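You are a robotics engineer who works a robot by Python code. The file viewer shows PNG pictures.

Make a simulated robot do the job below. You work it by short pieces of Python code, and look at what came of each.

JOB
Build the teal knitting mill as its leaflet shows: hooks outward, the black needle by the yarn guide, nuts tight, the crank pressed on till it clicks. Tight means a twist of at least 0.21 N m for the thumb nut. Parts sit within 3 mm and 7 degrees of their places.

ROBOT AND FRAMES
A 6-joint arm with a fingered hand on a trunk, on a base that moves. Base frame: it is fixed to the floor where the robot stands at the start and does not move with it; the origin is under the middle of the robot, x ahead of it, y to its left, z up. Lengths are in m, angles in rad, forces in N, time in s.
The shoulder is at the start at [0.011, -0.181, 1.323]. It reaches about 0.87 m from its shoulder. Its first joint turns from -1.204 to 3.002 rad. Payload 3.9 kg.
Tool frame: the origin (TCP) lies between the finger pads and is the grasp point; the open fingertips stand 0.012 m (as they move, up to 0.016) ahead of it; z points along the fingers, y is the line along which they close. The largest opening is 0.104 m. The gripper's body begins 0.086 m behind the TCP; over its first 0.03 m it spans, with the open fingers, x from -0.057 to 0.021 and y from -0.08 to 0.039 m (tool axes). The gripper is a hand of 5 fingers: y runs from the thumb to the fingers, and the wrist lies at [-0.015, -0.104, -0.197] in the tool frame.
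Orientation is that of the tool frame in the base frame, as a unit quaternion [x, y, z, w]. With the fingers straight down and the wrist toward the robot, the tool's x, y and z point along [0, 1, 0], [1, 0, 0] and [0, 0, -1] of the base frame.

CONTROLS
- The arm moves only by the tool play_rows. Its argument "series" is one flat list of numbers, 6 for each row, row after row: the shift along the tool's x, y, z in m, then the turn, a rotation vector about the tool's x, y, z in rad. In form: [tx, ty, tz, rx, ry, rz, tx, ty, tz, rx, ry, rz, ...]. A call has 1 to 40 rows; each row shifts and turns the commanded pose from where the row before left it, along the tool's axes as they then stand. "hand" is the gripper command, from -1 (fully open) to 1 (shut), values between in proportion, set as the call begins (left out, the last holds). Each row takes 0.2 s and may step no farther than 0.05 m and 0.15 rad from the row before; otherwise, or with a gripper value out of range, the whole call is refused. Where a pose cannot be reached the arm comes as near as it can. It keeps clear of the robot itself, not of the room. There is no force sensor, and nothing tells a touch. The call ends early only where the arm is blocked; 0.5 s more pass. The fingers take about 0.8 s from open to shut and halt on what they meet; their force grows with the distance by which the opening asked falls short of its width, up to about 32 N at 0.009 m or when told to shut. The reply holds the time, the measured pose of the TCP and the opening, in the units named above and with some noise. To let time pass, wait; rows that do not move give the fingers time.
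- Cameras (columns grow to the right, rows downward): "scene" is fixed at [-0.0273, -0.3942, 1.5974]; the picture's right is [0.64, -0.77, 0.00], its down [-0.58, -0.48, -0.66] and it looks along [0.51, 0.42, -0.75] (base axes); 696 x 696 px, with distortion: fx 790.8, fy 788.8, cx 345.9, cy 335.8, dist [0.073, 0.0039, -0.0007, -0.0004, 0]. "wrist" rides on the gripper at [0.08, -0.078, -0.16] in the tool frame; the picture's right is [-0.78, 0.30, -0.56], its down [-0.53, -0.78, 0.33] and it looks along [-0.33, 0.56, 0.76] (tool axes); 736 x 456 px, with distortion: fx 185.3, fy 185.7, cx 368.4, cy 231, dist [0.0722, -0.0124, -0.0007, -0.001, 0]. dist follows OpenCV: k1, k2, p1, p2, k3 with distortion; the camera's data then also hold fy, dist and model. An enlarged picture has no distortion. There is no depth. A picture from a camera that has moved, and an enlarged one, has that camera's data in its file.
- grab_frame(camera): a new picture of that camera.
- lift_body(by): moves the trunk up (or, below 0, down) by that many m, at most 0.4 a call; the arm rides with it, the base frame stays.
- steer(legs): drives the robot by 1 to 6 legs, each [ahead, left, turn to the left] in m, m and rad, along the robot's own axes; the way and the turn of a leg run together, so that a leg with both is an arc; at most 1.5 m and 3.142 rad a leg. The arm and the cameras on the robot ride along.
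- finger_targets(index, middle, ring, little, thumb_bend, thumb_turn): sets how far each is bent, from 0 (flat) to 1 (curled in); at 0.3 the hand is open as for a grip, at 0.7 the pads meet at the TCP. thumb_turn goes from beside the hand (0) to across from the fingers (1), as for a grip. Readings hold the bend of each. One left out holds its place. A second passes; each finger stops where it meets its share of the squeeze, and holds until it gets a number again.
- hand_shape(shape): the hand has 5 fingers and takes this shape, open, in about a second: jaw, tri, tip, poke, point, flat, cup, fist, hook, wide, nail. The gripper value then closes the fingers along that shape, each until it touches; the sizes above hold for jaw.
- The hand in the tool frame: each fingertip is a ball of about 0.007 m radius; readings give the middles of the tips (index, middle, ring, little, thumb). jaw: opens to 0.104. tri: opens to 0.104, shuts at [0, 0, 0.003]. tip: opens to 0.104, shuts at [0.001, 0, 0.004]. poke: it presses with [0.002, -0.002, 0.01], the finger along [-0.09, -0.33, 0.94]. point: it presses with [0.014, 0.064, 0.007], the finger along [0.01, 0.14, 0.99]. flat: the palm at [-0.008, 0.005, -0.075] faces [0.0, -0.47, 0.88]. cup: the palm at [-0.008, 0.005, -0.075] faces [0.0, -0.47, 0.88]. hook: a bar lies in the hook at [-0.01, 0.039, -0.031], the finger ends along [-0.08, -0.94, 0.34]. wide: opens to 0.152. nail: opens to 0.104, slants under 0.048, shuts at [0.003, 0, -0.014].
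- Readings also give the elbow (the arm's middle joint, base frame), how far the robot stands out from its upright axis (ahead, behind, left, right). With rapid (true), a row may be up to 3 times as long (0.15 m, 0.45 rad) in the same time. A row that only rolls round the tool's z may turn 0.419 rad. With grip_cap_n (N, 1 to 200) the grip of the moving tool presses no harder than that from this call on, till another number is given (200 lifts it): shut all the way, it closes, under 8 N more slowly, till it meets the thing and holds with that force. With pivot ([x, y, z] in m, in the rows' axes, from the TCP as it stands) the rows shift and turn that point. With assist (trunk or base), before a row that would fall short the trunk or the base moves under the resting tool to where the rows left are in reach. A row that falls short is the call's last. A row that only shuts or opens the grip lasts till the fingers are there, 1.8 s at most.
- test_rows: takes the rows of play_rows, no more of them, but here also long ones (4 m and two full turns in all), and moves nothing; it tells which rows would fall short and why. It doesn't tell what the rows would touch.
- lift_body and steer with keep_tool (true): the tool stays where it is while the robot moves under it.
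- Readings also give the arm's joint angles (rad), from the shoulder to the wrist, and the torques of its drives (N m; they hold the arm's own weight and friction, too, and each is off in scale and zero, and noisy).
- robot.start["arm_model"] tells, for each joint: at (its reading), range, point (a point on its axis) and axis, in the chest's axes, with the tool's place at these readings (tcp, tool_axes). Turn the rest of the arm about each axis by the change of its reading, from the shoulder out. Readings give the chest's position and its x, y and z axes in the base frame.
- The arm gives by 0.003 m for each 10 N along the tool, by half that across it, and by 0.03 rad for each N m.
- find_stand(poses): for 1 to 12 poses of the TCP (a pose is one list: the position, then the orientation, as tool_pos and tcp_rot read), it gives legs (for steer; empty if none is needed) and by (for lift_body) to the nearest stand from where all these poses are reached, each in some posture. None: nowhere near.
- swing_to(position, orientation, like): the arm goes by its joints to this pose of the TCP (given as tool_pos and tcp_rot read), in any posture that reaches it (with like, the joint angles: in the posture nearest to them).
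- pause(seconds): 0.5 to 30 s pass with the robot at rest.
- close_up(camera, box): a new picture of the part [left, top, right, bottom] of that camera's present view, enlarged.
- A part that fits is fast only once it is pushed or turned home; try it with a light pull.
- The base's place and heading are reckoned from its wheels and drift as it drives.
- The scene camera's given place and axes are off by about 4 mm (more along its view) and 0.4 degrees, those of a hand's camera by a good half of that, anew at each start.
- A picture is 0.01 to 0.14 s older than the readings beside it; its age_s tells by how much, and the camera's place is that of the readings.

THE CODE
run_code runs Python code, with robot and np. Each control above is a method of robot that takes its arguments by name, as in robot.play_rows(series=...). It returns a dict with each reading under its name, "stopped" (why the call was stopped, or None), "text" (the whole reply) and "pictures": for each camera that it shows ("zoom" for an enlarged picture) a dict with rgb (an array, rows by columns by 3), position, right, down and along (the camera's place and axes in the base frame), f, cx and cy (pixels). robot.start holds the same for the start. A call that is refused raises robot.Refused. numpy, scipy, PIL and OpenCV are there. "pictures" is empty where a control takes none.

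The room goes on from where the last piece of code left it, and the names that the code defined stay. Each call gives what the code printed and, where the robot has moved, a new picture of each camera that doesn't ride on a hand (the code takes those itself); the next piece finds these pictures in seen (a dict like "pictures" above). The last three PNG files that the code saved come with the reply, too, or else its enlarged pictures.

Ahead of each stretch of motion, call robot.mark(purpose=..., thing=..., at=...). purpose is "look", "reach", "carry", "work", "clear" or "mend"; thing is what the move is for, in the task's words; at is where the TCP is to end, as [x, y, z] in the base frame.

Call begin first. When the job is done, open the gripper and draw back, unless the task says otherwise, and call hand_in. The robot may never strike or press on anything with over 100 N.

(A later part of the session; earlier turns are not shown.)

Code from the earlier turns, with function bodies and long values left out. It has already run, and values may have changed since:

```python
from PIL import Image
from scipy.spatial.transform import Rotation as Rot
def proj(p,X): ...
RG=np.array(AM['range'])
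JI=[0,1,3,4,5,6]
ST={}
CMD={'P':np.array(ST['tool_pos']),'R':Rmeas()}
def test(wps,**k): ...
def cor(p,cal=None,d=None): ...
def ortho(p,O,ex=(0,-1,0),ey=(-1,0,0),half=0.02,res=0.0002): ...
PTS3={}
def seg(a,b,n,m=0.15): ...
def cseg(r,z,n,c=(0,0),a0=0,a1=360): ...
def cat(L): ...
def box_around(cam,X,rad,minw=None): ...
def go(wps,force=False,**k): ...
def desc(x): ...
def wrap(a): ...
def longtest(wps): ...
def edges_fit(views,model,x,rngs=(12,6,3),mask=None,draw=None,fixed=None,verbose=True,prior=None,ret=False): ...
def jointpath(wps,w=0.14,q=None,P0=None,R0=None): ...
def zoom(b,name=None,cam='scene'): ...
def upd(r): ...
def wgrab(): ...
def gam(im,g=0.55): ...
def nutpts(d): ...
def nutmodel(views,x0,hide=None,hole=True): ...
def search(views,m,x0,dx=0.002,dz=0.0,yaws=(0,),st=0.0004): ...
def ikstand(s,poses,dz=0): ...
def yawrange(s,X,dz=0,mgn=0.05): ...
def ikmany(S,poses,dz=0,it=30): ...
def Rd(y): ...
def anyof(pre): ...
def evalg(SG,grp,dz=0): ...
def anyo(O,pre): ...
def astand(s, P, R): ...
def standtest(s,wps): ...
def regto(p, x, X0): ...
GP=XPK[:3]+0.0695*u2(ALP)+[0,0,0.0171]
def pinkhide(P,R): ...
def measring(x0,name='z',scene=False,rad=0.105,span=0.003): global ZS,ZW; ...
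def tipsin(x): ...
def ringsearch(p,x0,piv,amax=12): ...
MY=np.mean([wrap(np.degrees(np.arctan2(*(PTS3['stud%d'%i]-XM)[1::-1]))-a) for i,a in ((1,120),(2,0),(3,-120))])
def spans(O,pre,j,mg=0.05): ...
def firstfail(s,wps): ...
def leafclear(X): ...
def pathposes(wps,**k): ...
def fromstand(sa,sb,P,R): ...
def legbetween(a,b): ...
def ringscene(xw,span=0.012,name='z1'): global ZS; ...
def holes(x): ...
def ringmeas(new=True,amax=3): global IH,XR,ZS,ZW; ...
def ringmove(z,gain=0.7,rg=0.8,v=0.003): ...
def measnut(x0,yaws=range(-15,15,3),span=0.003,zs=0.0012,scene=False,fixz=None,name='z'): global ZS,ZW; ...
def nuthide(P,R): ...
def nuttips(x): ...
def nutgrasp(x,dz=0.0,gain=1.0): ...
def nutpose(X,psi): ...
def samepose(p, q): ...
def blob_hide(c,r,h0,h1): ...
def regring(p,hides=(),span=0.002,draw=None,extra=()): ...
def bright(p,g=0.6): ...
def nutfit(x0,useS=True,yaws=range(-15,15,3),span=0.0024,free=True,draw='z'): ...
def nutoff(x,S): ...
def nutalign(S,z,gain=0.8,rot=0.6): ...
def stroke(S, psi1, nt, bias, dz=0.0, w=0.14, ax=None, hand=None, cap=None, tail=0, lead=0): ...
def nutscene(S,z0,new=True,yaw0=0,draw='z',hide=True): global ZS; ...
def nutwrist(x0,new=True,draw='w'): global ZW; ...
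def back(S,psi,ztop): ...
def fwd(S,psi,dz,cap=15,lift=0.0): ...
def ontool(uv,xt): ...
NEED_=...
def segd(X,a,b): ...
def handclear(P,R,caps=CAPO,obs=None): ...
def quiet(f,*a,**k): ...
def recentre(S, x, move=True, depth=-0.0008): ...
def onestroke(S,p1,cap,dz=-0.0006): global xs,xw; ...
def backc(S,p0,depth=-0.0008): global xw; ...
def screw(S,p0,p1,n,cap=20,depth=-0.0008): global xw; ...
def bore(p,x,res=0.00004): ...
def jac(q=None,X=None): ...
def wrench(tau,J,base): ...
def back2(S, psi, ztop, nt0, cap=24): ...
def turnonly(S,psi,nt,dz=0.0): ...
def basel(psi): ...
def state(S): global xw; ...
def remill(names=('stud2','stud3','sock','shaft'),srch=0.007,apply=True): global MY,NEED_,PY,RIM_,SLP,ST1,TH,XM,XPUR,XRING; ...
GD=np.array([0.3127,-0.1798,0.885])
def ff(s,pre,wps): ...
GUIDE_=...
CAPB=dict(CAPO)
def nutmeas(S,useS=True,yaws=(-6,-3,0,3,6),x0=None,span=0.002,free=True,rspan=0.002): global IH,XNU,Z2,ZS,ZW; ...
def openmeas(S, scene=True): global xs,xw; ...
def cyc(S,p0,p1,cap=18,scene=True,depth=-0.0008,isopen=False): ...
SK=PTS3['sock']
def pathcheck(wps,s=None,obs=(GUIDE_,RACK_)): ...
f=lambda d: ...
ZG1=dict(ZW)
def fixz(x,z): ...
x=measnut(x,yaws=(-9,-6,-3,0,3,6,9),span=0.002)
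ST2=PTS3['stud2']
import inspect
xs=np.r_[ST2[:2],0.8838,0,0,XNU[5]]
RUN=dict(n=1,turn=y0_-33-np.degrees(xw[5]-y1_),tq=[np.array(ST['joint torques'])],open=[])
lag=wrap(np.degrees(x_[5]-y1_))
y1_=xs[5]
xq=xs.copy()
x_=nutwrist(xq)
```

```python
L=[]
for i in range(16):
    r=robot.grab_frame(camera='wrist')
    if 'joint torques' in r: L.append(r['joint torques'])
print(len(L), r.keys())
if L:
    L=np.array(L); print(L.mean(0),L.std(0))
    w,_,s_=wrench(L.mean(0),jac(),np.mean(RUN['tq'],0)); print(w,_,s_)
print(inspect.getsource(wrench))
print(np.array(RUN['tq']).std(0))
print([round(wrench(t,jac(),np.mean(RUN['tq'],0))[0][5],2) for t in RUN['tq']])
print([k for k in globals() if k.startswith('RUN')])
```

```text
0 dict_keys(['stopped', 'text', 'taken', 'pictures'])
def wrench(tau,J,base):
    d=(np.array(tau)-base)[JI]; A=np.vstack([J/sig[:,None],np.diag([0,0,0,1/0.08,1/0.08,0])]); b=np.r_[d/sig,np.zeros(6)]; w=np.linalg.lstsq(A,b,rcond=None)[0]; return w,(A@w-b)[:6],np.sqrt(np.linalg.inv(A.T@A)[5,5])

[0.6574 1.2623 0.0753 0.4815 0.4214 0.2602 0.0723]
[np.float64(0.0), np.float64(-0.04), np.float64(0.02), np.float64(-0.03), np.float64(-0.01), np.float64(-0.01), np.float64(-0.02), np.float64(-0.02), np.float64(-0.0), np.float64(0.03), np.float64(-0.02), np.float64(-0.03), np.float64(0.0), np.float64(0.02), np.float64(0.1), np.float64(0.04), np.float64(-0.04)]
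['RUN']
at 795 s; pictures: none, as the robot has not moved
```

```python
print(GD,SK,PTS3)
Zg=zoom(box_around('scene',[0.32,-0.18,0.86],0.055),'g1')
Zl=zoom([300,130,480,300],'g2')
Zl2=zoom([400,130,520,250],'g3')
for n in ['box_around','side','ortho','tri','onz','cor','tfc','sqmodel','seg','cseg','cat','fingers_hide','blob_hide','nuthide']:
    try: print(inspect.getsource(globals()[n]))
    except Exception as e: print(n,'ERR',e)
```

```text
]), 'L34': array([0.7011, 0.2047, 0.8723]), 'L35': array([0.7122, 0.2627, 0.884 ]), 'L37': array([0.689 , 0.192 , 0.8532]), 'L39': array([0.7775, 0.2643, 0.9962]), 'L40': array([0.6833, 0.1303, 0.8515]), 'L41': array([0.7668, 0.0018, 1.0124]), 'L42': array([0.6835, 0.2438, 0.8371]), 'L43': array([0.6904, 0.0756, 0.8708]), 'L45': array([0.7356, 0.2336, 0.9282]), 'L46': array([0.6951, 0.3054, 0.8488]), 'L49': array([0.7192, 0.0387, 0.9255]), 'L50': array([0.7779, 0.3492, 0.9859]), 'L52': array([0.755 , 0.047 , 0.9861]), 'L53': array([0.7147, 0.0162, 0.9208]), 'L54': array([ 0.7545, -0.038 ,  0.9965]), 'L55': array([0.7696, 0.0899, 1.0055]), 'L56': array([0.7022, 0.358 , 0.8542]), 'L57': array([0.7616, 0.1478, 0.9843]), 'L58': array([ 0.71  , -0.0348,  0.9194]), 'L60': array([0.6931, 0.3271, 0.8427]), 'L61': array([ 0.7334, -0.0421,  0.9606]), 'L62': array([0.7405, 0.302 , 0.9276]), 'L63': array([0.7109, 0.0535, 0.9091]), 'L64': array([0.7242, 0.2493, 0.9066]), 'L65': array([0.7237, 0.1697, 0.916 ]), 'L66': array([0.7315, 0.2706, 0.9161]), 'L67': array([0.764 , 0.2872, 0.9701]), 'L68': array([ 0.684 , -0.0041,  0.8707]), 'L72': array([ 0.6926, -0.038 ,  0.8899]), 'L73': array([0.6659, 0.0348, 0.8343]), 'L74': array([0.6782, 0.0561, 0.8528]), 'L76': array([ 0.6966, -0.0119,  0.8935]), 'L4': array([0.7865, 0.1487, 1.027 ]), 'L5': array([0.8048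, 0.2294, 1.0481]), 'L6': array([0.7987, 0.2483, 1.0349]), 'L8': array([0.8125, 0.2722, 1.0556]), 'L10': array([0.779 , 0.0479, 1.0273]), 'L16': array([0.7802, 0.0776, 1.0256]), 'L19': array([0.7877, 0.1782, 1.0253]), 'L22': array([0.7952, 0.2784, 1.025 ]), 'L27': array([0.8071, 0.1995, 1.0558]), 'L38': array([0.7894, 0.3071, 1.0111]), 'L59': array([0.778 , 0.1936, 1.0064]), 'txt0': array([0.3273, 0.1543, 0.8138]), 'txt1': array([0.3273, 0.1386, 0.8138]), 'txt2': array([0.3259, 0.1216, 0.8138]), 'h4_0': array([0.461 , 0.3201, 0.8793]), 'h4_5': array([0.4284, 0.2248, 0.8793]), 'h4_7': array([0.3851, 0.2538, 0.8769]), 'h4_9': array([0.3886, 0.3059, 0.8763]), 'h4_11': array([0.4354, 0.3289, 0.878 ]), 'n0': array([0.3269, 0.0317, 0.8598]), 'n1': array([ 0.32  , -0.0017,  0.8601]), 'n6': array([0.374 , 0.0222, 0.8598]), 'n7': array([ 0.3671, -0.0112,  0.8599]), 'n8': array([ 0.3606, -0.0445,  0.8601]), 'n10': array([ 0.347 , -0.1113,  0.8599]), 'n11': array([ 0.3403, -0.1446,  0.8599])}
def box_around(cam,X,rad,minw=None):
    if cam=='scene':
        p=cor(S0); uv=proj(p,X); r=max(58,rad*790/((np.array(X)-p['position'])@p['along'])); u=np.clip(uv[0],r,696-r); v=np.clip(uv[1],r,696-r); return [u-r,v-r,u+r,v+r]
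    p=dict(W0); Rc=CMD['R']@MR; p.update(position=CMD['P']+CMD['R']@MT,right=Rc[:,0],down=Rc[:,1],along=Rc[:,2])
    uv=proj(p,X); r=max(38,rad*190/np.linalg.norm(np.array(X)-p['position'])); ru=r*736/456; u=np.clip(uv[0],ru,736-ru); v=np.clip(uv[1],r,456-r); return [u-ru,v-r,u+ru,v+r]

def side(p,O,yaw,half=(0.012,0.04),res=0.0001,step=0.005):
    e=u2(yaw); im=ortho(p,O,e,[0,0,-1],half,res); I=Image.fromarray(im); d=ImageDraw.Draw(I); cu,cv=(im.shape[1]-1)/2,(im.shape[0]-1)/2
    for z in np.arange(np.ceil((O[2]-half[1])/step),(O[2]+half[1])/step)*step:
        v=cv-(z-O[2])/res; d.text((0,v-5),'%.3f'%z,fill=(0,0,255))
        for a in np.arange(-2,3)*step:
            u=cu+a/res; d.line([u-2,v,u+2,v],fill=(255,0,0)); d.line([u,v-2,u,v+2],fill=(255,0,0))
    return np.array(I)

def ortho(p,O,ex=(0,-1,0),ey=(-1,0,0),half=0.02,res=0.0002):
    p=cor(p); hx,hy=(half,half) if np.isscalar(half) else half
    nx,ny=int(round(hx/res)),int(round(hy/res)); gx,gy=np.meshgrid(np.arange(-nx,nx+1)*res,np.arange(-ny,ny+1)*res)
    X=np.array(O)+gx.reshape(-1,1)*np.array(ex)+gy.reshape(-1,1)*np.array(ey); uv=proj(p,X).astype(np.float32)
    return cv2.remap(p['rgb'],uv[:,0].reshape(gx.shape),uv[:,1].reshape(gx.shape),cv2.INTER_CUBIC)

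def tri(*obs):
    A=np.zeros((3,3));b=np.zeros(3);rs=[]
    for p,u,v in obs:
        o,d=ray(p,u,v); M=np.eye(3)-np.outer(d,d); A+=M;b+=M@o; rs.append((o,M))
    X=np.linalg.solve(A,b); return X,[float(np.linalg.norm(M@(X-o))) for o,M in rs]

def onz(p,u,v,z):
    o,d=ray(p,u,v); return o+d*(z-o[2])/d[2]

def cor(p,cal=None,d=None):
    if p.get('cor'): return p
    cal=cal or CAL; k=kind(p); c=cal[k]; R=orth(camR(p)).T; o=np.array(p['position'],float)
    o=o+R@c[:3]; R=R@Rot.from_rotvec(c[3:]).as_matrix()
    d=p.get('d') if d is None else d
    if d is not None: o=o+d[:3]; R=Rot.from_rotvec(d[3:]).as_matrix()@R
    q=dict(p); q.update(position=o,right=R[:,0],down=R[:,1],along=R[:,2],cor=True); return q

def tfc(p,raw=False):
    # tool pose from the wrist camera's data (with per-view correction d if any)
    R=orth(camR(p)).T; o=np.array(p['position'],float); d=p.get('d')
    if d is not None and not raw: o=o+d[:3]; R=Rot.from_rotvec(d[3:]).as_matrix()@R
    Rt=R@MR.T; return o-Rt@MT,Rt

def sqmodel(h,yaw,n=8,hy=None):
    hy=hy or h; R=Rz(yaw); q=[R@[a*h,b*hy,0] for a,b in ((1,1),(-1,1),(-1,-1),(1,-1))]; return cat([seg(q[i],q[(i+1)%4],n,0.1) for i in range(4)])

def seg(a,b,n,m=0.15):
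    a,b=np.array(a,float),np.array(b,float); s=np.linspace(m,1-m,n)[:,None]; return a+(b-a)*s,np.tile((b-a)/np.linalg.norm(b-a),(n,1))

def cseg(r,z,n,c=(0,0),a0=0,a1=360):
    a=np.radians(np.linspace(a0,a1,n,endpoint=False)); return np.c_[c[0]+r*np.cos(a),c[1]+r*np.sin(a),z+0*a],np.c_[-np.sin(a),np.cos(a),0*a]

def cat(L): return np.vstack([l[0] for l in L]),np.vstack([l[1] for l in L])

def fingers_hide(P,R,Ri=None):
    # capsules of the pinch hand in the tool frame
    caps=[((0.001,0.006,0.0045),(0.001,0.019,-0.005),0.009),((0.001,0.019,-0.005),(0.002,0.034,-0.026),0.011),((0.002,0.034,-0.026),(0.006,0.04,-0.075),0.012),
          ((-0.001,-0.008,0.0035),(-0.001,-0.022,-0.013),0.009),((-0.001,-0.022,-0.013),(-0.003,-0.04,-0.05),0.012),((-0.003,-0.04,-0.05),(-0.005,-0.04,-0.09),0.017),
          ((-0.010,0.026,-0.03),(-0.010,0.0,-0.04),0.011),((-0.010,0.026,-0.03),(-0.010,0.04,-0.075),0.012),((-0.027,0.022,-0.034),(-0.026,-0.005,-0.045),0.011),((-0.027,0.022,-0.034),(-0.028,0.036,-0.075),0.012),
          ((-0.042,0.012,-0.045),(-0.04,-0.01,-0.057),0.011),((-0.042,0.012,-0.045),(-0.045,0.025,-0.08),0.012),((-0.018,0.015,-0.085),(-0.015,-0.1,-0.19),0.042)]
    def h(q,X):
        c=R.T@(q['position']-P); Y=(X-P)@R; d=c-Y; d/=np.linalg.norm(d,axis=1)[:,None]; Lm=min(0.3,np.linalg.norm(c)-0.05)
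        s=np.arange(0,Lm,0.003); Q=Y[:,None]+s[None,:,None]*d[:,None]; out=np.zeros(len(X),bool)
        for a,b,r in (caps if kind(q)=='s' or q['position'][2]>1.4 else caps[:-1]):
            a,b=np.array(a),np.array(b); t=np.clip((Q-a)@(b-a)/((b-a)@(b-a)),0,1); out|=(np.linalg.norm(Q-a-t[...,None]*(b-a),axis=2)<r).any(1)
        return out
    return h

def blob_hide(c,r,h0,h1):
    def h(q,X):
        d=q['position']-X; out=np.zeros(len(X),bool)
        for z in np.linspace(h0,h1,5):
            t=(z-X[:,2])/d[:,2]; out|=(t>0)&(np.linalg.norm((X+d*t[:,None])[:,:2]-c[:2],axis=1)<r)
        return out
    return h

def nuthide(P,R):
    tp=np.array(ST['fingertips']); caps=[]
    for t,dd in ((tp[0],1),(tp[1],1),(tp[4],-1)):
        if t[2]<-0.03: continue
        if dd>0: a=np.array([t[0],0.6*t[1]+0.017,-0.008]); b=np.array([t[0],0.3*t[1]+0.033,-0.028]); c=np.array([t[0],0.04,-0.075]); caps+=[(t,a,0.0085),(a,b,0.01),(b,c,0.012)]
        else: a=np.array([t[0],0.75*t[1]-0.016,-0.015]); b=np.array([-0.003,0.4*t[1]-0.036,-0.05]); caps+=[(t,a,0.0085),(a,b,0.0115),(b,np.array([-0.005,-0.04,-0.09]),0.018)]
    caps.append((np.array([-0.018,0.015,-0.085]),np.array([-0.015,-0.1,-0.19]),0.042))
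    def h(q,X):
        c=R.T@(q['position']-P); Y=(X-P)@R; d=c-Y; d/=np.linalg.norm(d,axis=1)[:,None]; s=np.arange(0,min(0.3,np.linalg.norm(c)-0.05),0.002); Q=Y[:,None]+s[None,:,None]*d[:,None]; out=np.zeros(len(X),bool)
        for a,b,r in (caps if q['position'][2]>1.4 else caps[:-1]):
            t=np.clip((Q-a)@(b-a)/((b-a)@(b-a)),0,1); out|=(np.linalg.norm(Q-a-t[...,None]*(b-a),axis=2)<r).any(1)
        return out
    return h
at 795 s; pictures: g1.png, g2.png, g3.png
```

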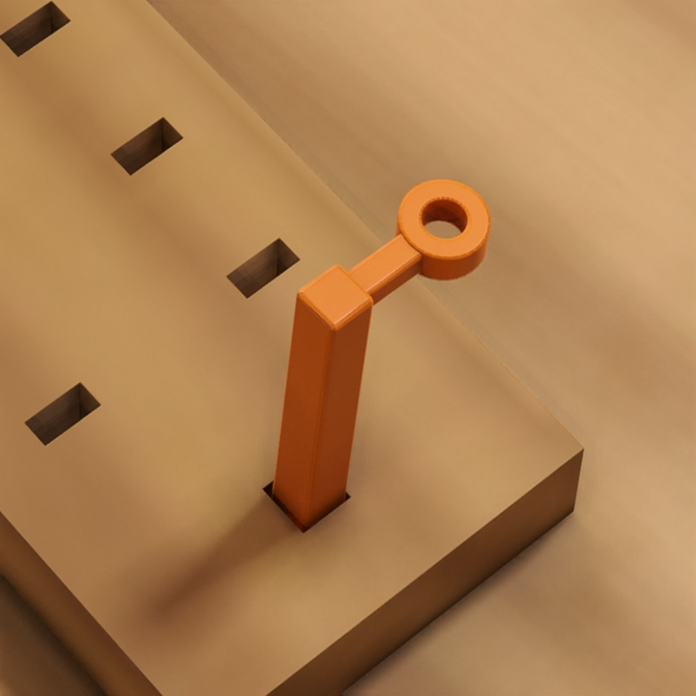

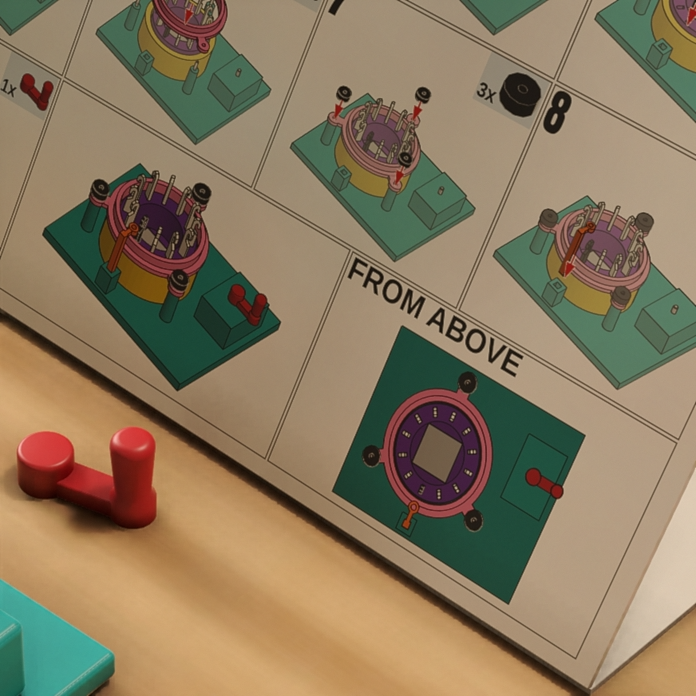

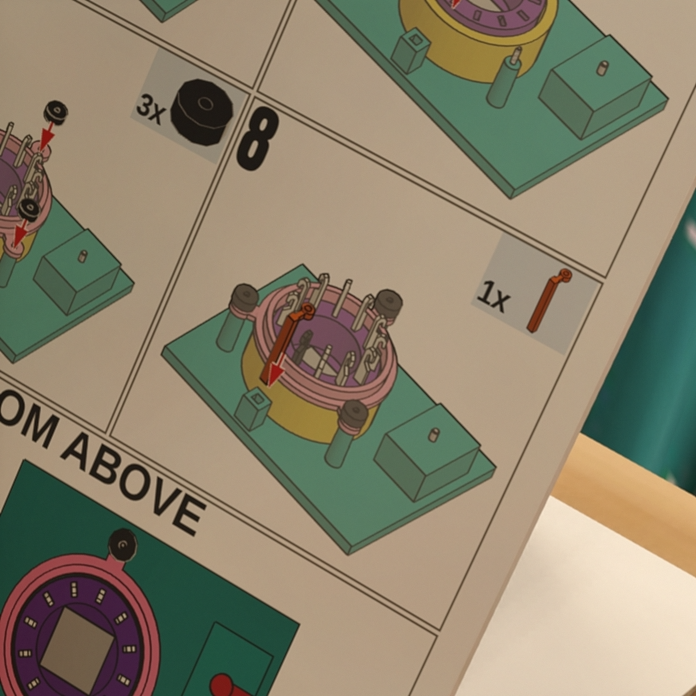

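```python
def gmodel(x,p,hide=None,L=0.066,bottom=False):
    # origin: top centre of the post; x along the arm. x[6:]: h, eye x, eye z, eye r, bore r, arm half width, eye thickness
    h,ex,ez,er,br,aw,et=x[6:13] if len(x)>6 else GP
    R=Rot.from_rotvec(x[3:6]).as_matrix(); c=R.T@(cor(p)['position']-x[:3]); f=0.0007; Ls=[]
    # silhouette edges of the post (rounded corners)
    cs=np.array([[a*(h-f),b*(h-f)] for a in (1,-1) for b in (1,-1)]); d=-c[:2]/np.linalg.norm(c[:2]); n=np.array([-d[1],d[0]])
    for s in (1,-1):
        q=cs[np.argmax(s*cs@n)]+s*n*f; Ls.append(seg([q[0],q[1],-0.009],[q[0],q[1],-L],36,0.0))
    # far edges of the top
    for a in (1,-1):
        if a*c[1]<h: Ls.append(seg([-h,a*(h-0.0003),-0.0002],[h,a*(h-0.0003),-0.0002],6,0.2))
    if c[0]>-h: Ls.append(seg([-h+0.0003,-h,-0.0002],[-h+0.0003,h,-0.0002],6,0.2))
    ce=np.degrees(np.arctan2(c[1],c[0]-ex))
    def ring(r,z,a0,a1,n,skip=True):
        X,T=cseg(r,z,n,(ex,0),a0,a1); k=~((X[:,0]<ex)&(np.abs(X[:,1])<aw+0.003)) if skip else np.ones(n,bool); return X[k],T[k]
    Ls+= [ring(er,ez,ce+100,ce+260,20),ring(er,ez-et,ce-70,ce+70,16),ring(br,ez,ce-75,ce+75,10,False)]
    s=np.sign(c[1]); Ls+=[seg([h+0.003,-s*aw,ez],[ex-er-0.001,-s*aw,ez],6,0),seg([h+0.003,s*aw,ez-et],[ex-er-0.001,s*aw,ez-et],6,0)]
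    if bottom:
        for ax_ in (0,1):
            s=np.sign(c[ax_]); a=np.array([s*(h-0.0003),-h,-GL+0.0002]); b=np.array([s*(h-0.0003),h,-GL+0.0002])
            if ax_==1: a=a[[1,0,2]]; b=b[[1,0,2]]
            if abs(c[ax_])>0.02: Ls.append(seg(a,b,7,0.15))
    return cat(Ls)
def gfix(views,x0,hide=None,L=0.060,bottom=False,extra=None):
    # model with a frozen visibility mask
    msk={}
    R=Rot.from_rotvec(x0[3:6]).as_matrix()
    for p in views:
        q=cor(p); X,T=gmodel(x0,q,None,L,bottom); Wd=x0[:3]+X@R.T; v=np.ones(len(X),bool)
        for h in (hide or []): v&=~h(q,Wd)
        uv=proj(q,Wd); H,W_=q['rgb'].shape[:2]; v&=(uv[:,0]>8)&(uv[:,0]<W_-8)&(uv[:,1]>8)&(uv[:,1]<H-8)
        msk[id(q['rgb'])]=v
    def m(x,p):
        xx=np.r_[x0[:6],x[6:]]; X,T=gmodel(xx,p,None,L,bottom); v=msk[id(p['rgb'])]
        return (X[v],T[v]) if len(v)==len(X) else (X,T)
    return m
GP=np.array([0.005,0.0244,-0.002,0.0075,0.0037,0.0027,0.006]); GL=0.087
x0=np.r_[0.3127,-0.1798,0.890,0,0,np.radians(-11.4),GP]
m=gfix([Zg,ZG1],x0)
x=edges_fit([Zg,ZG1],m,x0,rngs=(8,5,3,2),draw='g',prior=lambda x:np.r_[x[3:5]/0.01,(x[6:]-GP)/0.002])
print(x)
```

```text
Traceback (most recent call last):
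  File "code244", line 40, in <module>
    x=edges_fit([Zg,ZG1],m,x0,rngs=(8,5,3,2),draw='g',prior=lambda x:np.r_[x[3:5]/0.01,(x[6:]-GP)/0.002])
  File "code79", line 33, in edges_fit
    sol=least_squares(f,x[free],x_scale=np.array([.001]*3+[.02]*3+[.001]*(len(x)-6))[free],max_nfev=40); x[free]=sol.x
  File "code79", line 30, in f
    xx=x.copy(); xx[free]=y; o=np.concatenate([(((np.atleast_2d(proj(views[i],world(xx,views[i])[0]))-d[0])*d[1]).sum(1)*d[3])[d[2]] for i,d in data.items()])
                                                  ~~~~~~~~~~~~~~~~~~~~~~~~~~~~~~~~~~~~~~~~~~~~~~~~~~~^~~~~
ValueError: operands could not be broadcast together with shapes (128,2) (127,2)
at 795 s; pictures: none, as the robot has not moved
```

```python
def gmodel(x,p,hide=None,L=0.066,bottom=False):
    h,ex,ez,er,br,aw,et=x[6:13] if len(x)>6 else GP
    R=Rot.from_rotvec(x[3:6]).as_matrix(); c=R.T@(cor(p)['position']-x[:3]); f=0.0007; Ls=[]
    cs=np.array([[a*(h-f),b*(h-f)] for a in (1,-1) for b in (1,-1)]); d=-c[:2]/np.linalg.norm(c[:2]); n=np.array([-d[1],d[0]])
    for s in (1,-1):
        q=cs[np.argmax(s*cs@n)]+s*n*f; Ls.append(seg([q[0],q[1],-0.009],[q[0],q[1],-L],36,0.0))
    for a in (1,-1):
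        if a*c[1]<0.005: Ls.append(seg([-h,a*(h-0.0003),-0.0002],[h,a*(h-0.0003),-0.0002],6,0.2))
    if c[0]>-0.005: Ls.append(seg([-h+0.0003,-h,-0.0002],[-h+0.0003,h,-0.0002],6,0.2))
    ce=np.degrees(np.arctan2(c[1],c[0]-0.024))
    def ring(r,z,a0,a1,n,skip=True):
        X,T=cseg(r,z,n,(ex,0),a0,a1); k=np.cos(np.radians(np.linspace(a0,a1,n,endpoint=False)))>-0.7 if skip else np.ones(n,bool); return X[k],T[k]
    Ls+= [ring(er,ez,ce+100,ce+260,20),ring(er,ez-et,ce-70,ce+70,16),ring(br,ez,ce-75,ce+75,10,False)]
    s=np.sign(c[1]); Ls+=[seg([h+0.003,-s*aw,ez],[ex-er-0.001,-s*aw,ez],6,0),seg([h+0.003,s*aw,ez-et],[ex-er-0.001,s*aw,ez-et],6,0)]
    if bottom:
        for ax_ in (0,1):
            s=np.sign(c[ax_]); a=np.array([s*(h-0.0003),-h,-GL+0.0002]); b=np.array([s*(h-0.0003),h,-GL+0.0002])
            if ax_==1: a=a[[1,0,2]]; b=b[[1,0,2]]
            if abs(c[ax_])>0.02: Ls.append(seg(a,b,7,0.15))
    return cat(Ls)
m=gfix([Zg,ZG1],x0)
x=edges_fit([Zg,ZG1],m,x0,rngs=(8,5,3,2),draw='g',prior=lambda x:np.r_[x[3:5]/0.01,(x[6:]-GP)/0.002])
print(x)
```

```text
pos [ 0.3146 -0.1789  0.8914] yaw -15.05 tilt(x,y) [ 0.76 -1.16] [ 0.0048  0.0234 -0.0029  0.0079  0.0039  0.0032  0.0071] ['115/127 med 0.02', '106/131 med 0.26']
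[ 0.3146 -0.1789  0.8914  0.0184  0.0159 -0.2627  0.0048  0.0234 -0.0029  0.0079  0.0039  0.0032  0.0071]
at 795 s; pictures: g0.png, g1.png
```

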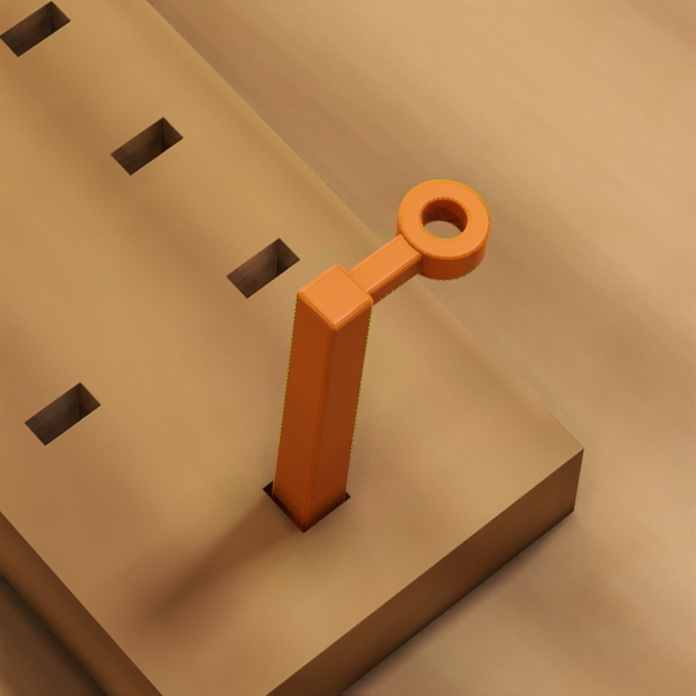

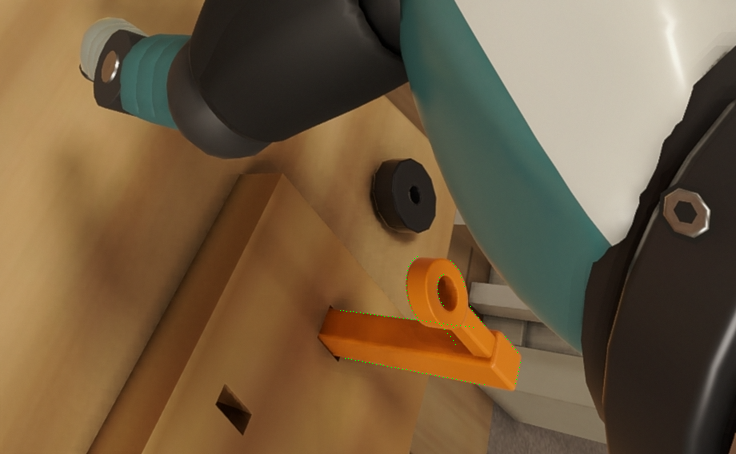

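```python
XG=x.copy(); GP=XG[6:].copy()
SKT=PTS3['sock'].copy(); print(SKT,MY,ST['robot x, y, heading'],ST['chest position'])
bx,by,bh=ST['robot x, y, heading']; s0=(bx,by,np.degrees(bh))
poses=[((0.314,-0.179,0.885),Rd(76)),((0.314,-0.179,0.925),Rd(76)),((0.33,-0.05,0.925),Rd(80)),((0.33,0.1,0.925),Rd(84)),((0.31,0.2,0.925),Rd(88)),(np.r_[SKT[:2],0.935],Rd(88)),(np.r_[SKT[:2],0.925],Rd(88)),(np.r_[SKT[:2],0.895],Rd(88))]
for dz in (0,0.03,-0.05):
    mg,Q=ikmany([s0],poses,dz); print(dz,mg.round(2)); print(Q[0].round(2))
print(RG[JI])
for P,R in poses: print(longtest([(np.array([0.5,0.2,0.96]),Rd(60)),(np.array(P),R)]))
```

```text
[0.3268 0.2771 0.8411] -2.146157093821816 [np.float64(-0.036012491471278725), np.float64(0.380870017393936), np.float64(0.20963026461108283)] [-0.0627, 0.3745, 1.3222]
0 [[ 0.62  0.42 -1.    0.46  0.26  0.22  0.23  0.28]]
[[-0.22  1.28  0.96  2.11 -1.39 -1.91]
 [-0.49  1.49  1.04  2.45 -1.29 -1.97]
 [-0.84  1.87  1.53  2.86 -0.68 -2.  ]
 [-0.69  1.79  2.01  2.3  -0.51 -1.4 ]
 [-0.26  0.89  2.25  1.33 -1.3  -0.83]
 [-0.03  0.34  2.25  0.99 -1.79 -0.83]
 [-0.04  0.33  2.22  0.97 -1.77 -0.86]
 [-0.06  0.28  2.15  0.91 -1.73 -0.95]]
0.03 [[0.55 0.64 0.22 0.52 0.33 0.26 0.28 0.32]]
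[[-0.06  1.16  0.84  1.92 -1.46 -1.95]
 [-0.28  1.33  0.99  2.18 -1.37 -1.91]
 [-0.75  1.68  1.49  2.64 -0.85 -1.91]
 [-0.44  1.28  2.    1.72 -0.91 -1.11]
 [-0.25  0.76  2.18  1.26 -1.36 -0.91]
 [-0.05  0.3   2.18  0.93 -1.75 -0.92]
 [-0.06  0.28  2.15  0.91 -1.73 -0.95]
 [-0.08  0.25  2.08  0.87 -1.68 -1.04]]
-0.05 [[ 0.27 -1.   -1.   -1.    0.17  0.17  0.19  0.21]]
[[-0.61  1.57  1.03  2.59 -1.26 -2.02]
 [-0.54  1.65  1.55  2.15 -0.67 -1.4 ]
 [-0.71  1.91  1.59  2.74 -0.68 -1.81]
 [-0.54  1.72  2.17  1.82 -0.55 -0.84]
 [-0.28  1.18  2.35  1.5  -1.11 -0.71]
 [ 0.04  0.43  2.34  1.11 -1.83 -0.67]
 [ 0.02  0.41  2.33  1.08 -1.82 -0.7 ]
 [-0.02  0.36  2.27  1.01 -1.8  -0.8 ]]
[[-1.1519  2.9671]
 [-0.4014  2.5656]
 [ 0.0349  2.5133]
 [-2.8623  2.8623]
 [-2.0071  2.0071]
 [-3.002   3.002 ]]
every row is in reach
would fall short: row 2 (row 2: the arm can't take that pose from this posture; short by 0.168 m and 0.105 rad; another posture of the arm reaches the last pose; with assist the robot looks for a place from which the rows are in reach)
would fall short: row 2 (row 2: the arm can't take that pose from this posture; short by 0.085 m and 0.105 rad; no clear posture reaches the last pose from here; it does with the base -0.1 m ahead and 0.0 to the left; it does with the tool turned by [-0.157, 0.209, 0.0] rad about the base axes; with assist the robot looks for a place from which the rows are in reach)
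would fall short: row 2 (row 2: the arm can't take that pose from this posture; short by 0.008 m and 0.017 rad; another posture of the arm reaches the last pose; with assist the robot looks for a place from which the rows are in reach)
every row is in reach
every row is in reach
every row is in reach
every row is in reach
at 795 s; pictures: scene
```

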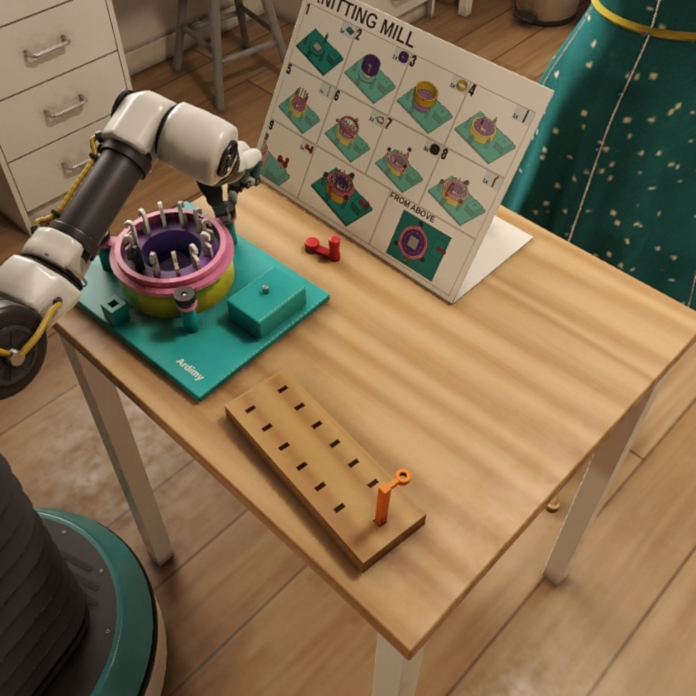

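```python
G0=np.array([0.314,-0.179,0.885])
poses=[(G0,Rd(76)),(G0+[0,0,0.04],Rd(76)),((0.32,-0.05,0.925),Rd(80)),((0.32,0.1,0.925),Rd(84)),(np.r_[SKT[:2],0.935],Rd(88)),(np.r_[SKT[:2],0.895],Rd(88)),
 ((0.6045,0.177,0.813),Rd(20)),((0.6045,0.177,0.89),Rd(20)),((0.4643,0.1333,0.862),Rd(13)),((0.4643,0.1333,0.89),Rd(13)),((0.5297,0.2697,0.93),Rd(33))]
for h in (12,5,0,-5,-10,-15,-20,-25):
    for dz in (0,):
        mg,Q=ikmany([(bx,by,h)],poses,dz); print(h,dz,mg.round(2)[0], np.abs(np.diff(Q[0][:6],axis=0)).sum().round(2), Q[0][:6,3].round(1))
```

```text
12 0 [ 0.62  0.42 -1.   -1.    0.22  0.28  0.64  0.68  0.67  0.6   0.52] 11.59 [2.1 2.4 2.9 2.5 1.  0.9]
5 0 [0.41 0.44 0.84 0.48 0.01 0.1  0.51 0.52 0.66 0.68 0.35] 7.68 [1.7 1.8 2.  1.5 0.8 0.7]
0 0 [ 0.29  0.28  0.52  0.4  -1.    0.02  0.43  0.43  0.53  0.54  0.25] 6.28 [1.4 1.6 1.7 1.4 0.7 0.6]
-5 0 [ 0.23  0.17  0.31  0.19 -1.   -1.    0.35  0.34  0.42  0.43  0.15] 5.97 [1.2 1.3 1.5 1.2 0.5 0.5]
-10 0 [-1.    0.13  0.16  0.05 -1.   -1.   -1.    0.25  0.32  0.32  0.06] 5.55 [1.  1.1 1.3 1.1 0.4 0.4]
-15 0 [-1.   -1.    0.06 -1.   -1.   -1.   -1.    0.18  0.23  0.22 -1.  ] 6.22 [0.8 0.8 1.1 0.9 0.3 0.3]
-20 0 [-1.   -1.    0.   -1.   -1.   -1.   -1.   -1.    0.14  0.13 -1.  ] 5.6 [0.7 0.8 1.  0.8 0.2 0.2]
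-25 0 [-1.   -1.   -1.   -1.   -1.   -1.   -1.   -1.    0.06  0.05 -1.  ] 5.25 [0.7 0.7 0.9 0.7 0.  0.1]
at 795 s; pictures: none, as the robot has not moved
```

```python
S_=[(x_,y_,h_) for x_ in (-0.036,-0.06,-0.09,-0.12,-0.15) for y_ in (0.30,0.34,0.381,0.42,0.46) for h_ in (-10,-5,0,5,12,18)]
for dz in (0,0.03):
    mg,Q=ikmany(S_,poses[:-1],dz); sc_=mg.min(1); tr=np.abs(np.diff(Q[:,:6],axis=1)).sum((1,2))
    for i in np.argsort(-sc_)[:8]: print(dz,S_[i],mg[i].round(2),tr[i].round(1))
# present stand, trunk as it is or 3 cm higher: a path that bows forward
for dz in (0,0.03):
    for xm in (0.33,0.37,0.41,0.45):
        ps=[(G0+[0,0,0.037],Rd(76)),((0.5*(0.314+xm)+0.01,-0.13,0.922),Rd(76)),((xm,-0.06,0.922),Rd(76)),((xm,0.02,0.922),Rd(78)),((xm-0.02,0.08,0.925),Rd(80)),((0.33,0.15,0.925),Rd(84))]
        mg,Q=ikmany([s0],ps,dz); print(dz,xm,mg.round(2),Q[0][:,3].round(1),Q[0][:,4].round(1))
```

```text
0 (-0.09, 0.381, 12) [0.36 0.4  0.73 0.6  0.19 0.25 0.42 0.65 0.8  0.8 ] 8.6
0 (-0.09, 0.34, 12) [0.57 0.63 0.75 0.52 0.1  0.19 0.48 0.57 0.68 0.7 ] 7.6
0 (-0.09, 0.3, 12) [0.74 0.65 0.75 0.47 0.05 0.16 0.47 0.5  0.56 0.57] 7.7
0 (-0.06, 0.381, 5) [0.33 0.33 0.66 0.55 0.02 0.11 0.51 0.52 0.64 0.66] 6.9
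0 (-0.036, 0.381, 5) [0.41 0.44 0.84 0.48 0.01 0.1  0.51 0.53 0.66 0.68] 7.7
0 (-0.036, 0.3, 12) [ 0.18 -1.   -1.    0.29 -1.    0.11  0.48  0.49  0.55  0.56] 10.7
0 (-0.036, 0.3, 0) [ 0.51  0.54  0.57  0.19 -1.   -1.    0.28  0.27  0.29  0.28] 6.1
0 (-0.036, 0.3, -10) [ 0.23  0.19  0.16 -1.   -1.   -1.   -1.    0.11  0.1   0.09] 4.8
0.03 (-0.06, 0.381, 12) [0.44 0.51 0.59 0.56 0.25 0.32 0.62 0.65 0.79 0.76] 9.0
0.03 (-0.06, 0.34, 12) [0.66 0.68 0.59 0.49 0.15 0.25 0.55 0.57 0.66 0.69] 8.4
0.03 (-0.06, 0.3, 12) [0.82 0.5  0.62 0.43 0.1  0.21 0.48 0.49 0.54 0.55] 8.6
0.03 (-0.036, 0.381, 5) [0.39 0.41 0.76 0.54 0.07 0.17 0.51 0.52 0.64 0.66] 7.2
0.03 (-0.036, 0.34, 5) [0.54 0.59 0.8  0.48 0.02 0.14 0.43 0.44 0.51 0.52] 6.8
0.03 (-0.036, 0.3, 5) [0.67 0.75 0.68 0.4  0.02 0.12 0.36 0.36 0.39 0.39] 7.0
0.03 (-0.036, 0.3, 12) [ 0.61 -1.   -1.    0.36  0.08  0.2   0.48  0.49  0.54  0.55] 12.7
0.03 (-0.036, 0.3, -10) [ 0.27  0.22  0.19  0.   -1.   -1.   -1.    0.12  0.12  0.1 ] 4.8
0 0.33 [[ 0.45  0.14 -1.   -1.   -1.    0.36]] [2.4 2.7 2.8 2.8 2.5 1.5] [-1.3 -1.1 -0.6 -0.4 -0.3 -1. ]
0 0.37 [[0.45 0.6  0.59 0.71 0.56 0.36]] [2.4 2.3 2.3 2.1 2.1 1.5] [-1.3 -1.2 -1.  -0.9 -0.7 -1. ]
0 0.41 [[0.45 0.65 0.67 0.76 0.67 0.36]] [2.4 2.  1.8 1.7 1.7 1.5] [-1.3 -1.4 -1.3 -1.2 -1.2 -1. ]
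0 0.45 [[0.45 0.53 0.47 0.55 0.6  0.36]] [2.4 1.8 1.6 1.6 1.5 1.5] [-1.3 -1.5 -1.5 -1.5 -1.4 -1. ]
0.03 0.33 [[ 0.63  0.6   0.    0.1  -1.    0.43]] [2.2 2.3 2.9 2.8 2.6 1.4] [-1.4 -1.2 -0.8 -0.6 -0.4 -1.1]
0.03 0.37 [[0.63 0.71 0.83 0.82 0.6  0.43]] [2.2 2.1 2.  1.9 1.7 1.4] [-1.4 -1.3 -1.1 -1.  -0.9 -1.1]
0.03 0.41 [[0.63 0.6  0.64 0.72 0.73 0.43]] [2.2 1.9 1.7 1.7 1.6 1.4] [-1.4 -1.4 -1.4 -1.3 -1.2 -1.1]
0.03 0.45 [[0.63 0.5  0.47 0.55 0.59 0.43]] [2.2 1.7 1.5 1.5 1.5 1.4] [-1.4 -1.5 -1.5 -1.5 -1.4 -1.1]
at 795 s; pictures: none, as the robot has not moved
```

```python
PSI=77
P0=CMD['P'].copy(); R0=CMD['R'].copy()
out=[(P0+[0,0,0.02],R0),(np.array([0.522,0.235,0.935]),Rd(38)),(np.array([0.48,0.08,0.94]),Rd(52)),(np.array([0.41,-0.08,0.93]),Rd(68)),(np.array([0.325,-0.174,0.917]),Rd(PSI))]
rest=[(G0,Rd(PSI)),(G0+[0,0,0.034],Rd(PSI)),(np.array([0.36,-0.135,0.924]),Rd(PSI)),(np.array([0.395,-0.06,0.925]),Rd(PSI)),(np.array([0.39,0.03,0.926]),Rd(80)),(np.array([0.335,0.14,0.93]),Rd(85)),(np.array([0.322,0.22,0.932]),Rd(88)),(np.r_[SKT[:2],0.932],Rd(88)),(np.r_[SKT[:2],0.894],Rd(88))]
print(longtest(out)); print(longtest(out+rest))
Q,oks=jointpath(out+rest); print(all(oks),np.abs(np.diff(Q,axis=0)).max(0).round(2)); print(Q[::3].round(2))
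print(test(out,w=0.14))
```

```text
every row is in reach
every row is in reach
True [0.21 0.2  0.12 0.25 0.17 0.17]
[[ 0.25  0.14  1.67  0.42 -1.24 -0.36]
 [ 0.31  0.26  1.76  0.53 -1.46 -0.35]
 [ 0.18  0.66  1.79  0.97 -1.34 -0.44]
 [ 0.02  1.03  1.7   1.45 -1.14 -0.72]
 [-0.13  1.28  1.46  1.91 -1.12 -1.23]
 [-0.26  1.38  1.2   2.18 -1.24 -1.66]
 [-0.18  1.27  0.94  2.08 -1.43 -1.93]
 [-0.2   1.35  1.16  2.12 -1.34 -1.73]
 [-0.14  1.28  1.4   1.97 -1.26 -1.47]
 [-0.21  1.27  1.71  1.87 -1.12 -1.25]
 [-0.37  1.34  2.03  1.76 -0.93 -1.04]
 [-0.22  0.93  2.22  1.38 -1.29 -0.82]
 [-0.03  0.36  2.25  1.   -1.78 -0.83]]
(18, 'every row is in reach\nfingertips at the last pose, as now bent (base frame): [[0.311, -0.167, 0.912], [0.331, -0.166, 0.911], [0.341, -0.192, 0.98], [0.352, -0.194, 0.985], [0.319, -0.198, 0.913]]')
at 795 s; pictures: scene
```

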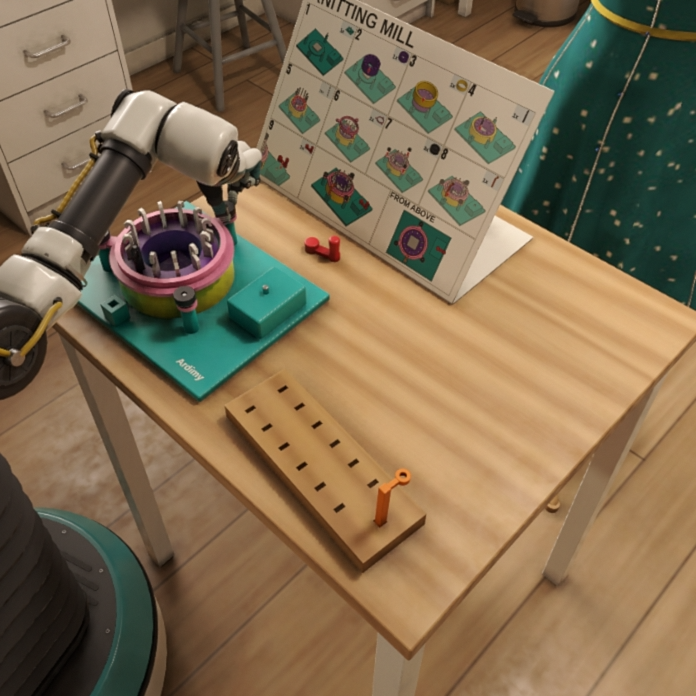

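```python
out=[(P0+[0,0,0.0003],R0),(P0+[0,0,0.0006],R0),(P0+[0.0005,0,0.008],R0),(P0+[0.002,-0.001,0.028],R0,0.02),(np.array([0.525,0.24,0.935]),Rd(37)),(np.array([0.48,0.08,0.94]),Rd(52)),(np.array([0.41,-0.08,0.93]),Rd(68)),(np.array([0.325,-0.174,0.917]),Rd(PSI))]
pp=pathposes(out,w=0.14,v=0.005)
print(min(min(min(v) for v in handclear(P_,R_,CAPB,(NEED_,)).values()) for P_,R_ in pp), min(min(min(v) for v in handclear(P_,R_,CAPB,(GUIDE_,)).values()) for P_,R_ in pp))
robot.mark(purpose='clear',thing='thumb nut',at=[float(v) for v in out[3][0]])
go(out[:4],hand=0.40,ease=False)
robot.mark(purpose='reach',thing='yarn guide',at=[float(v) for v in G0])
go(out[4:],w=0.14,v=0.045)
upd(robot.hand_shape(shape='tip')); print(ST['fingertips'],ST['gripper_width'])
a=wgrab()
ZW=zoom(box_around('wrist',XG[:3]-[0,0,0.025],0.06),'w1','wrist'); ZS=zoom(box_around('scene',XG[:3]-[0,0,0.02],0.06),'s1')
```

```text
5.8 16.2
t 797.0 pos [0.5305, 0.2651, 0.9085] dP mm [-1.4 -3.4  2.4] dR deg [ 0.18 -0.91  0.29] yaw 33.3 w 0.031 stop None chest z 1.3221
t 800.7 pos [0.3278, -0.1779, 0.9167] dP mm [ 2.8 -3.9 -0.3] dR deg [ 0.41 -0.5   0.23] yaw 77.2 w 0.031 stop None chest z 1.3222
[[0.0012, 0.0541, 0.0038], [-0.0091, -0.0033, -0.0431], [-0.0253, -0.0071, -0.055], [-0.0364, -0.0094, -0.0618], [-0.0005, -0.0593, 0.0027]] 0.0946
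cam-tool [ 0.3275 -0.1767  0.9155] minus cmd mm [ 2.5 -2.7 -1.5] deg [ 0.55 -0.41  0.24]
at 802 s; pictures: scene, w1.png, s1.png
```

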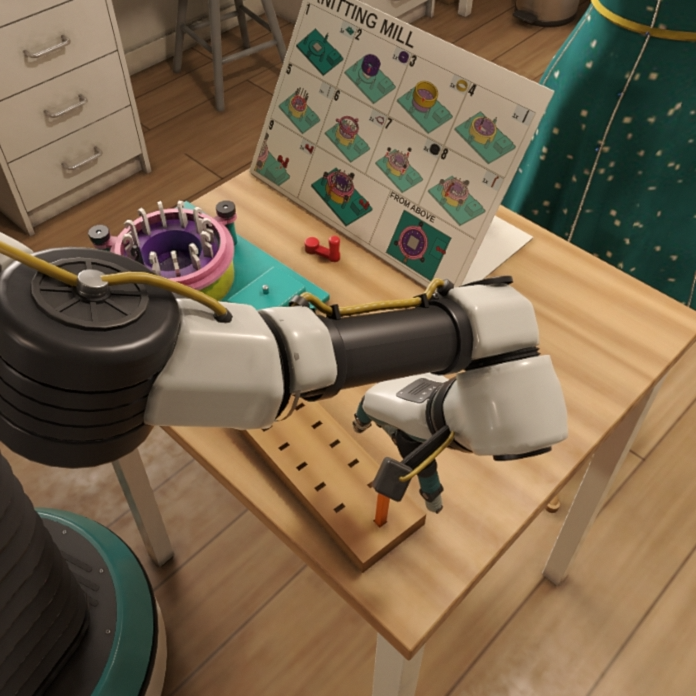

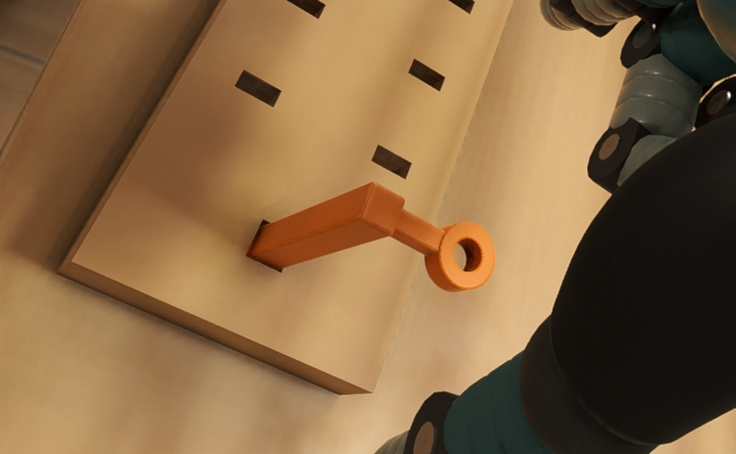

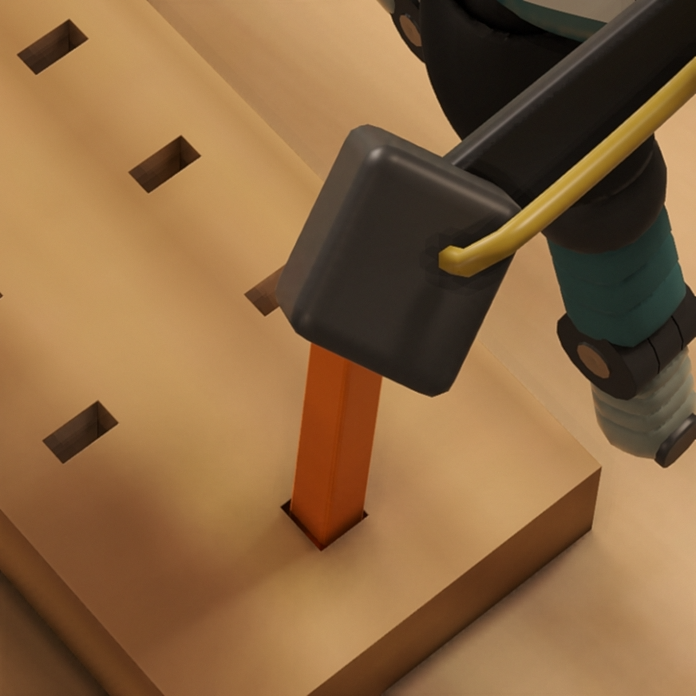

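```python
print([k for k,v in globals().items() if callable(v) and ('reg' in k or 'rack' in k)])
x0=XG[:6].copy()
m=gfix([ZW],np.r_[x0,GP]); m6=lambda x,p:m(np.r_[x[:6],GP],p)
x1=search([ZW],m6,x0,0.004,0.002,(-4,0,4),st=0.0005); print(desc(x1))
x2=edges_fit([ZW],m6,x1,rngs=(5,3,2),draw='g',prior=lambda x:np.r_[(x[2]-0.891)/0.002,x[3:5]/0.03])
m=gfix([Zg],np.r_[x0,GP]); m6=lambda x,p:m(np.r_[x[:6],GP],p)
x3=edges_fit([Zg],m6,x0,rngs=(5,3,2),prior=lambda x:np.r_[(x[2]-0.891)/0.002,x[3:5]/0.03])
# rack hole of the guide as seen by both
for nm,p in (('scene',Zg),('wrist',ZW)):
    Image.fromarray(ortho(p,[0.3130,-0.1795,0.823],half=0.012,res=0.00005)).save('h_'+nm+'.png')
```

```text
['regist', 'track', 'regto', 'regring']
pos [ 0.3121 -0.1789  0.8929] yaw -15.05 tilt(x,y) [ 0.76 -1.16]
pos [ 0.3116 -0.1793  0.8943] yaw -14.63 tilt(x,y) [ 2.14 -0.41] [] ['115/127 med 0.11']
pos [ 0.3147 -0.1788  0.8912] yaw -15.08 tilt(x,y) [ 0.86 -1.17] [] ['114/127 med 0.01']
at 802 s; pictures: g0.png, h_scene.png, h_wrist.png
```

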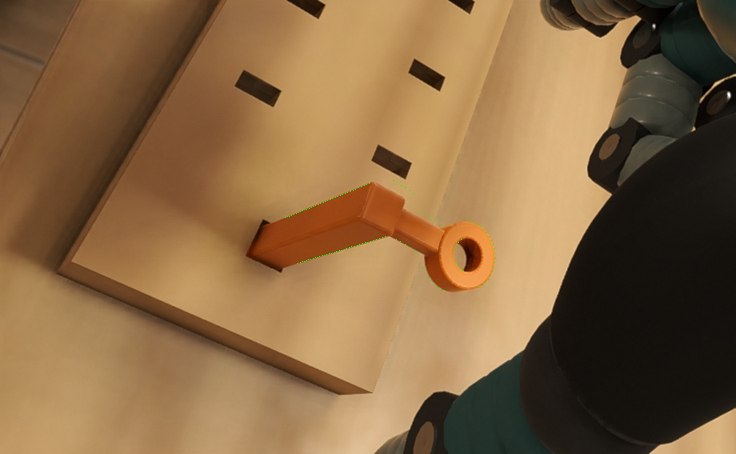

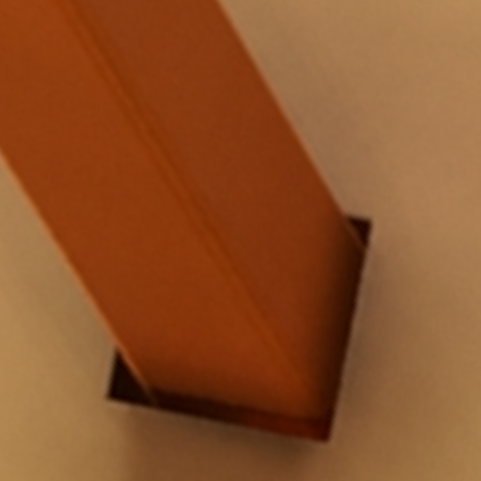

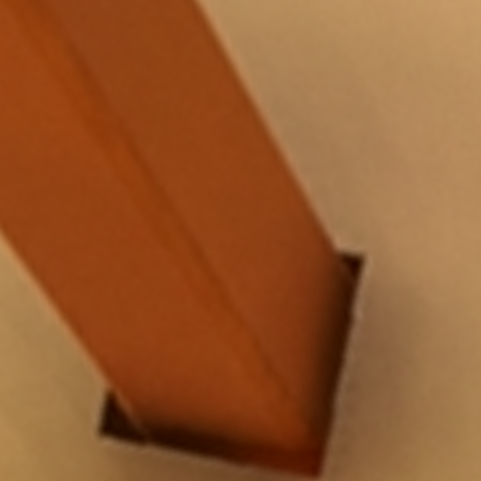

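```python
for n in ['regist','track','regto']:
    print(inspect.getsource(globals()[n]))
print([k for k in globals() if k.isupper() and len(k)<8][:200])
print(np.array(ZG1.get('d',0)), cor(ZG1)['position'],cor(ZW)['position'])
```

```text
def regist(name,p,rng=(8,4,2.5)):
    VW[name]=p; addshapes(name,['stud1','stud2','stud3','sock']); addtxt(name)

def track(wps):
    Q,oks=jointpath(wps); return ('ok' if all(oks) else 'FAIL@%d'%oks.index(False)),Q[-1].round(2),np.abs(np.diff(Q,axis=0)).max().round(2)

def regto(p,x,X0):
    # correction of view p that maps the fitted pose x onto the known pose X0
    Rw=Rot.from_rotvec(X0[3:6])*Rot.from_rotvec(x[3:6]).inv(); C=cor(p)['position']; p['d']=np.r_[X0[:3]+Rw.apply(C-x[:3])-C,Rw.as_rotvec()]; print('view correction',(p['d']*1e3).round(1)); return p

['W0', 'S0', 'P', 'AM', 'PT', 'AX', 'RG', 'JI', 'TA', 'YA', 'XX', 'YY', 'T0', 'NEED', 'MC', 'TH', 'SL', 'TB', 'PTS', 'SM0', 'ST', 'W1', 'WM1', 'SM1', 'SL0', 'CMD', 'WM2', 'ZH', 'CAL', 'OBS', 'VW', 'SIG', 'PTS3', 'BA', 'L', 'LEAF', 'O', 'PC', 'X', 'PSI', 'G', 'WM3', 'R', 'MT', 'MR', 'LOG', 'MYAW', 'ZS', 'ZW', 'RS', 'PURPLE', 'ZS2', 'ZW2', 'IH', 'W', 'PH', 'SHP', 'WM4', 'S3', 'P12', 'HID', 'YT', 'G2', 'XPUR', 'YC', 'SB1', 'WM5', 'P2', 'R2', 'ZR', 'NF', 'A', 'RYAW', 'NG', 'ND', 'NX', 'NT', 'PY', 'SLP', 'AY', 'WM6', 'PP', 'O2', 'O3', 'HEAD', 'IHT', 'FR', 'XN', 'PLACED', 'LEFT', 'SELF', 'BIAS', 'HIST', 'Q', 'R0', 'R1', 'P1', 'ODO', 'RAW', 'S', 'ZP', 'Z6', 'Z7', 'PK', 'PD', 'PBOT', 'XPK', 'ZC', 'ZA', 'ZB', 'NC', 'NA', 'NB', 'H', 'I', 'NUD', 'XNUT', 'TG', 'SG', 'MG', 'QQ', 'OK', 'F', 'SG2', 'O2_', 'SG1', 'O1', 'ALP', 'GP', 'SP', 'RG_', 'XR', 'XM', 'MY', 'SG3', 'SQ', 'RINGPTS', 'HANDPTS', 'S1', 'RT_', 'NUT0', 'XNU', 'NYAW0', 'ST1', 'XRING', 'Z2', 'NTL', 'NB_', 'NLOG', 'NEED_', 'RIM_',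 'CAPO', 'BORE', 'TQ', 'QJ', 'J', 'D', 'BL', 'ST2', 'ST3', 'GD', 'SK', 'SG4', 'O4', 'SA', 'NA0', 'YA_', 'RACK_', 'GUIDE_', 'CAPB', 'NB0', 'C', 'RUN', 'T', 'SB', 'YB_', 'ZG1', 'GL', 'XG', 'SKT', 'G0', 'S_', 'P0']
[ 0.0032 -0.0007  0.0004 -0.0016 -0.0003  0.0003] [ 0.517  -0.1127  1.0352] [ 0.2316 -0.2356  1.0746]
at 802 s; pictures: none, as the robot has not moved
```

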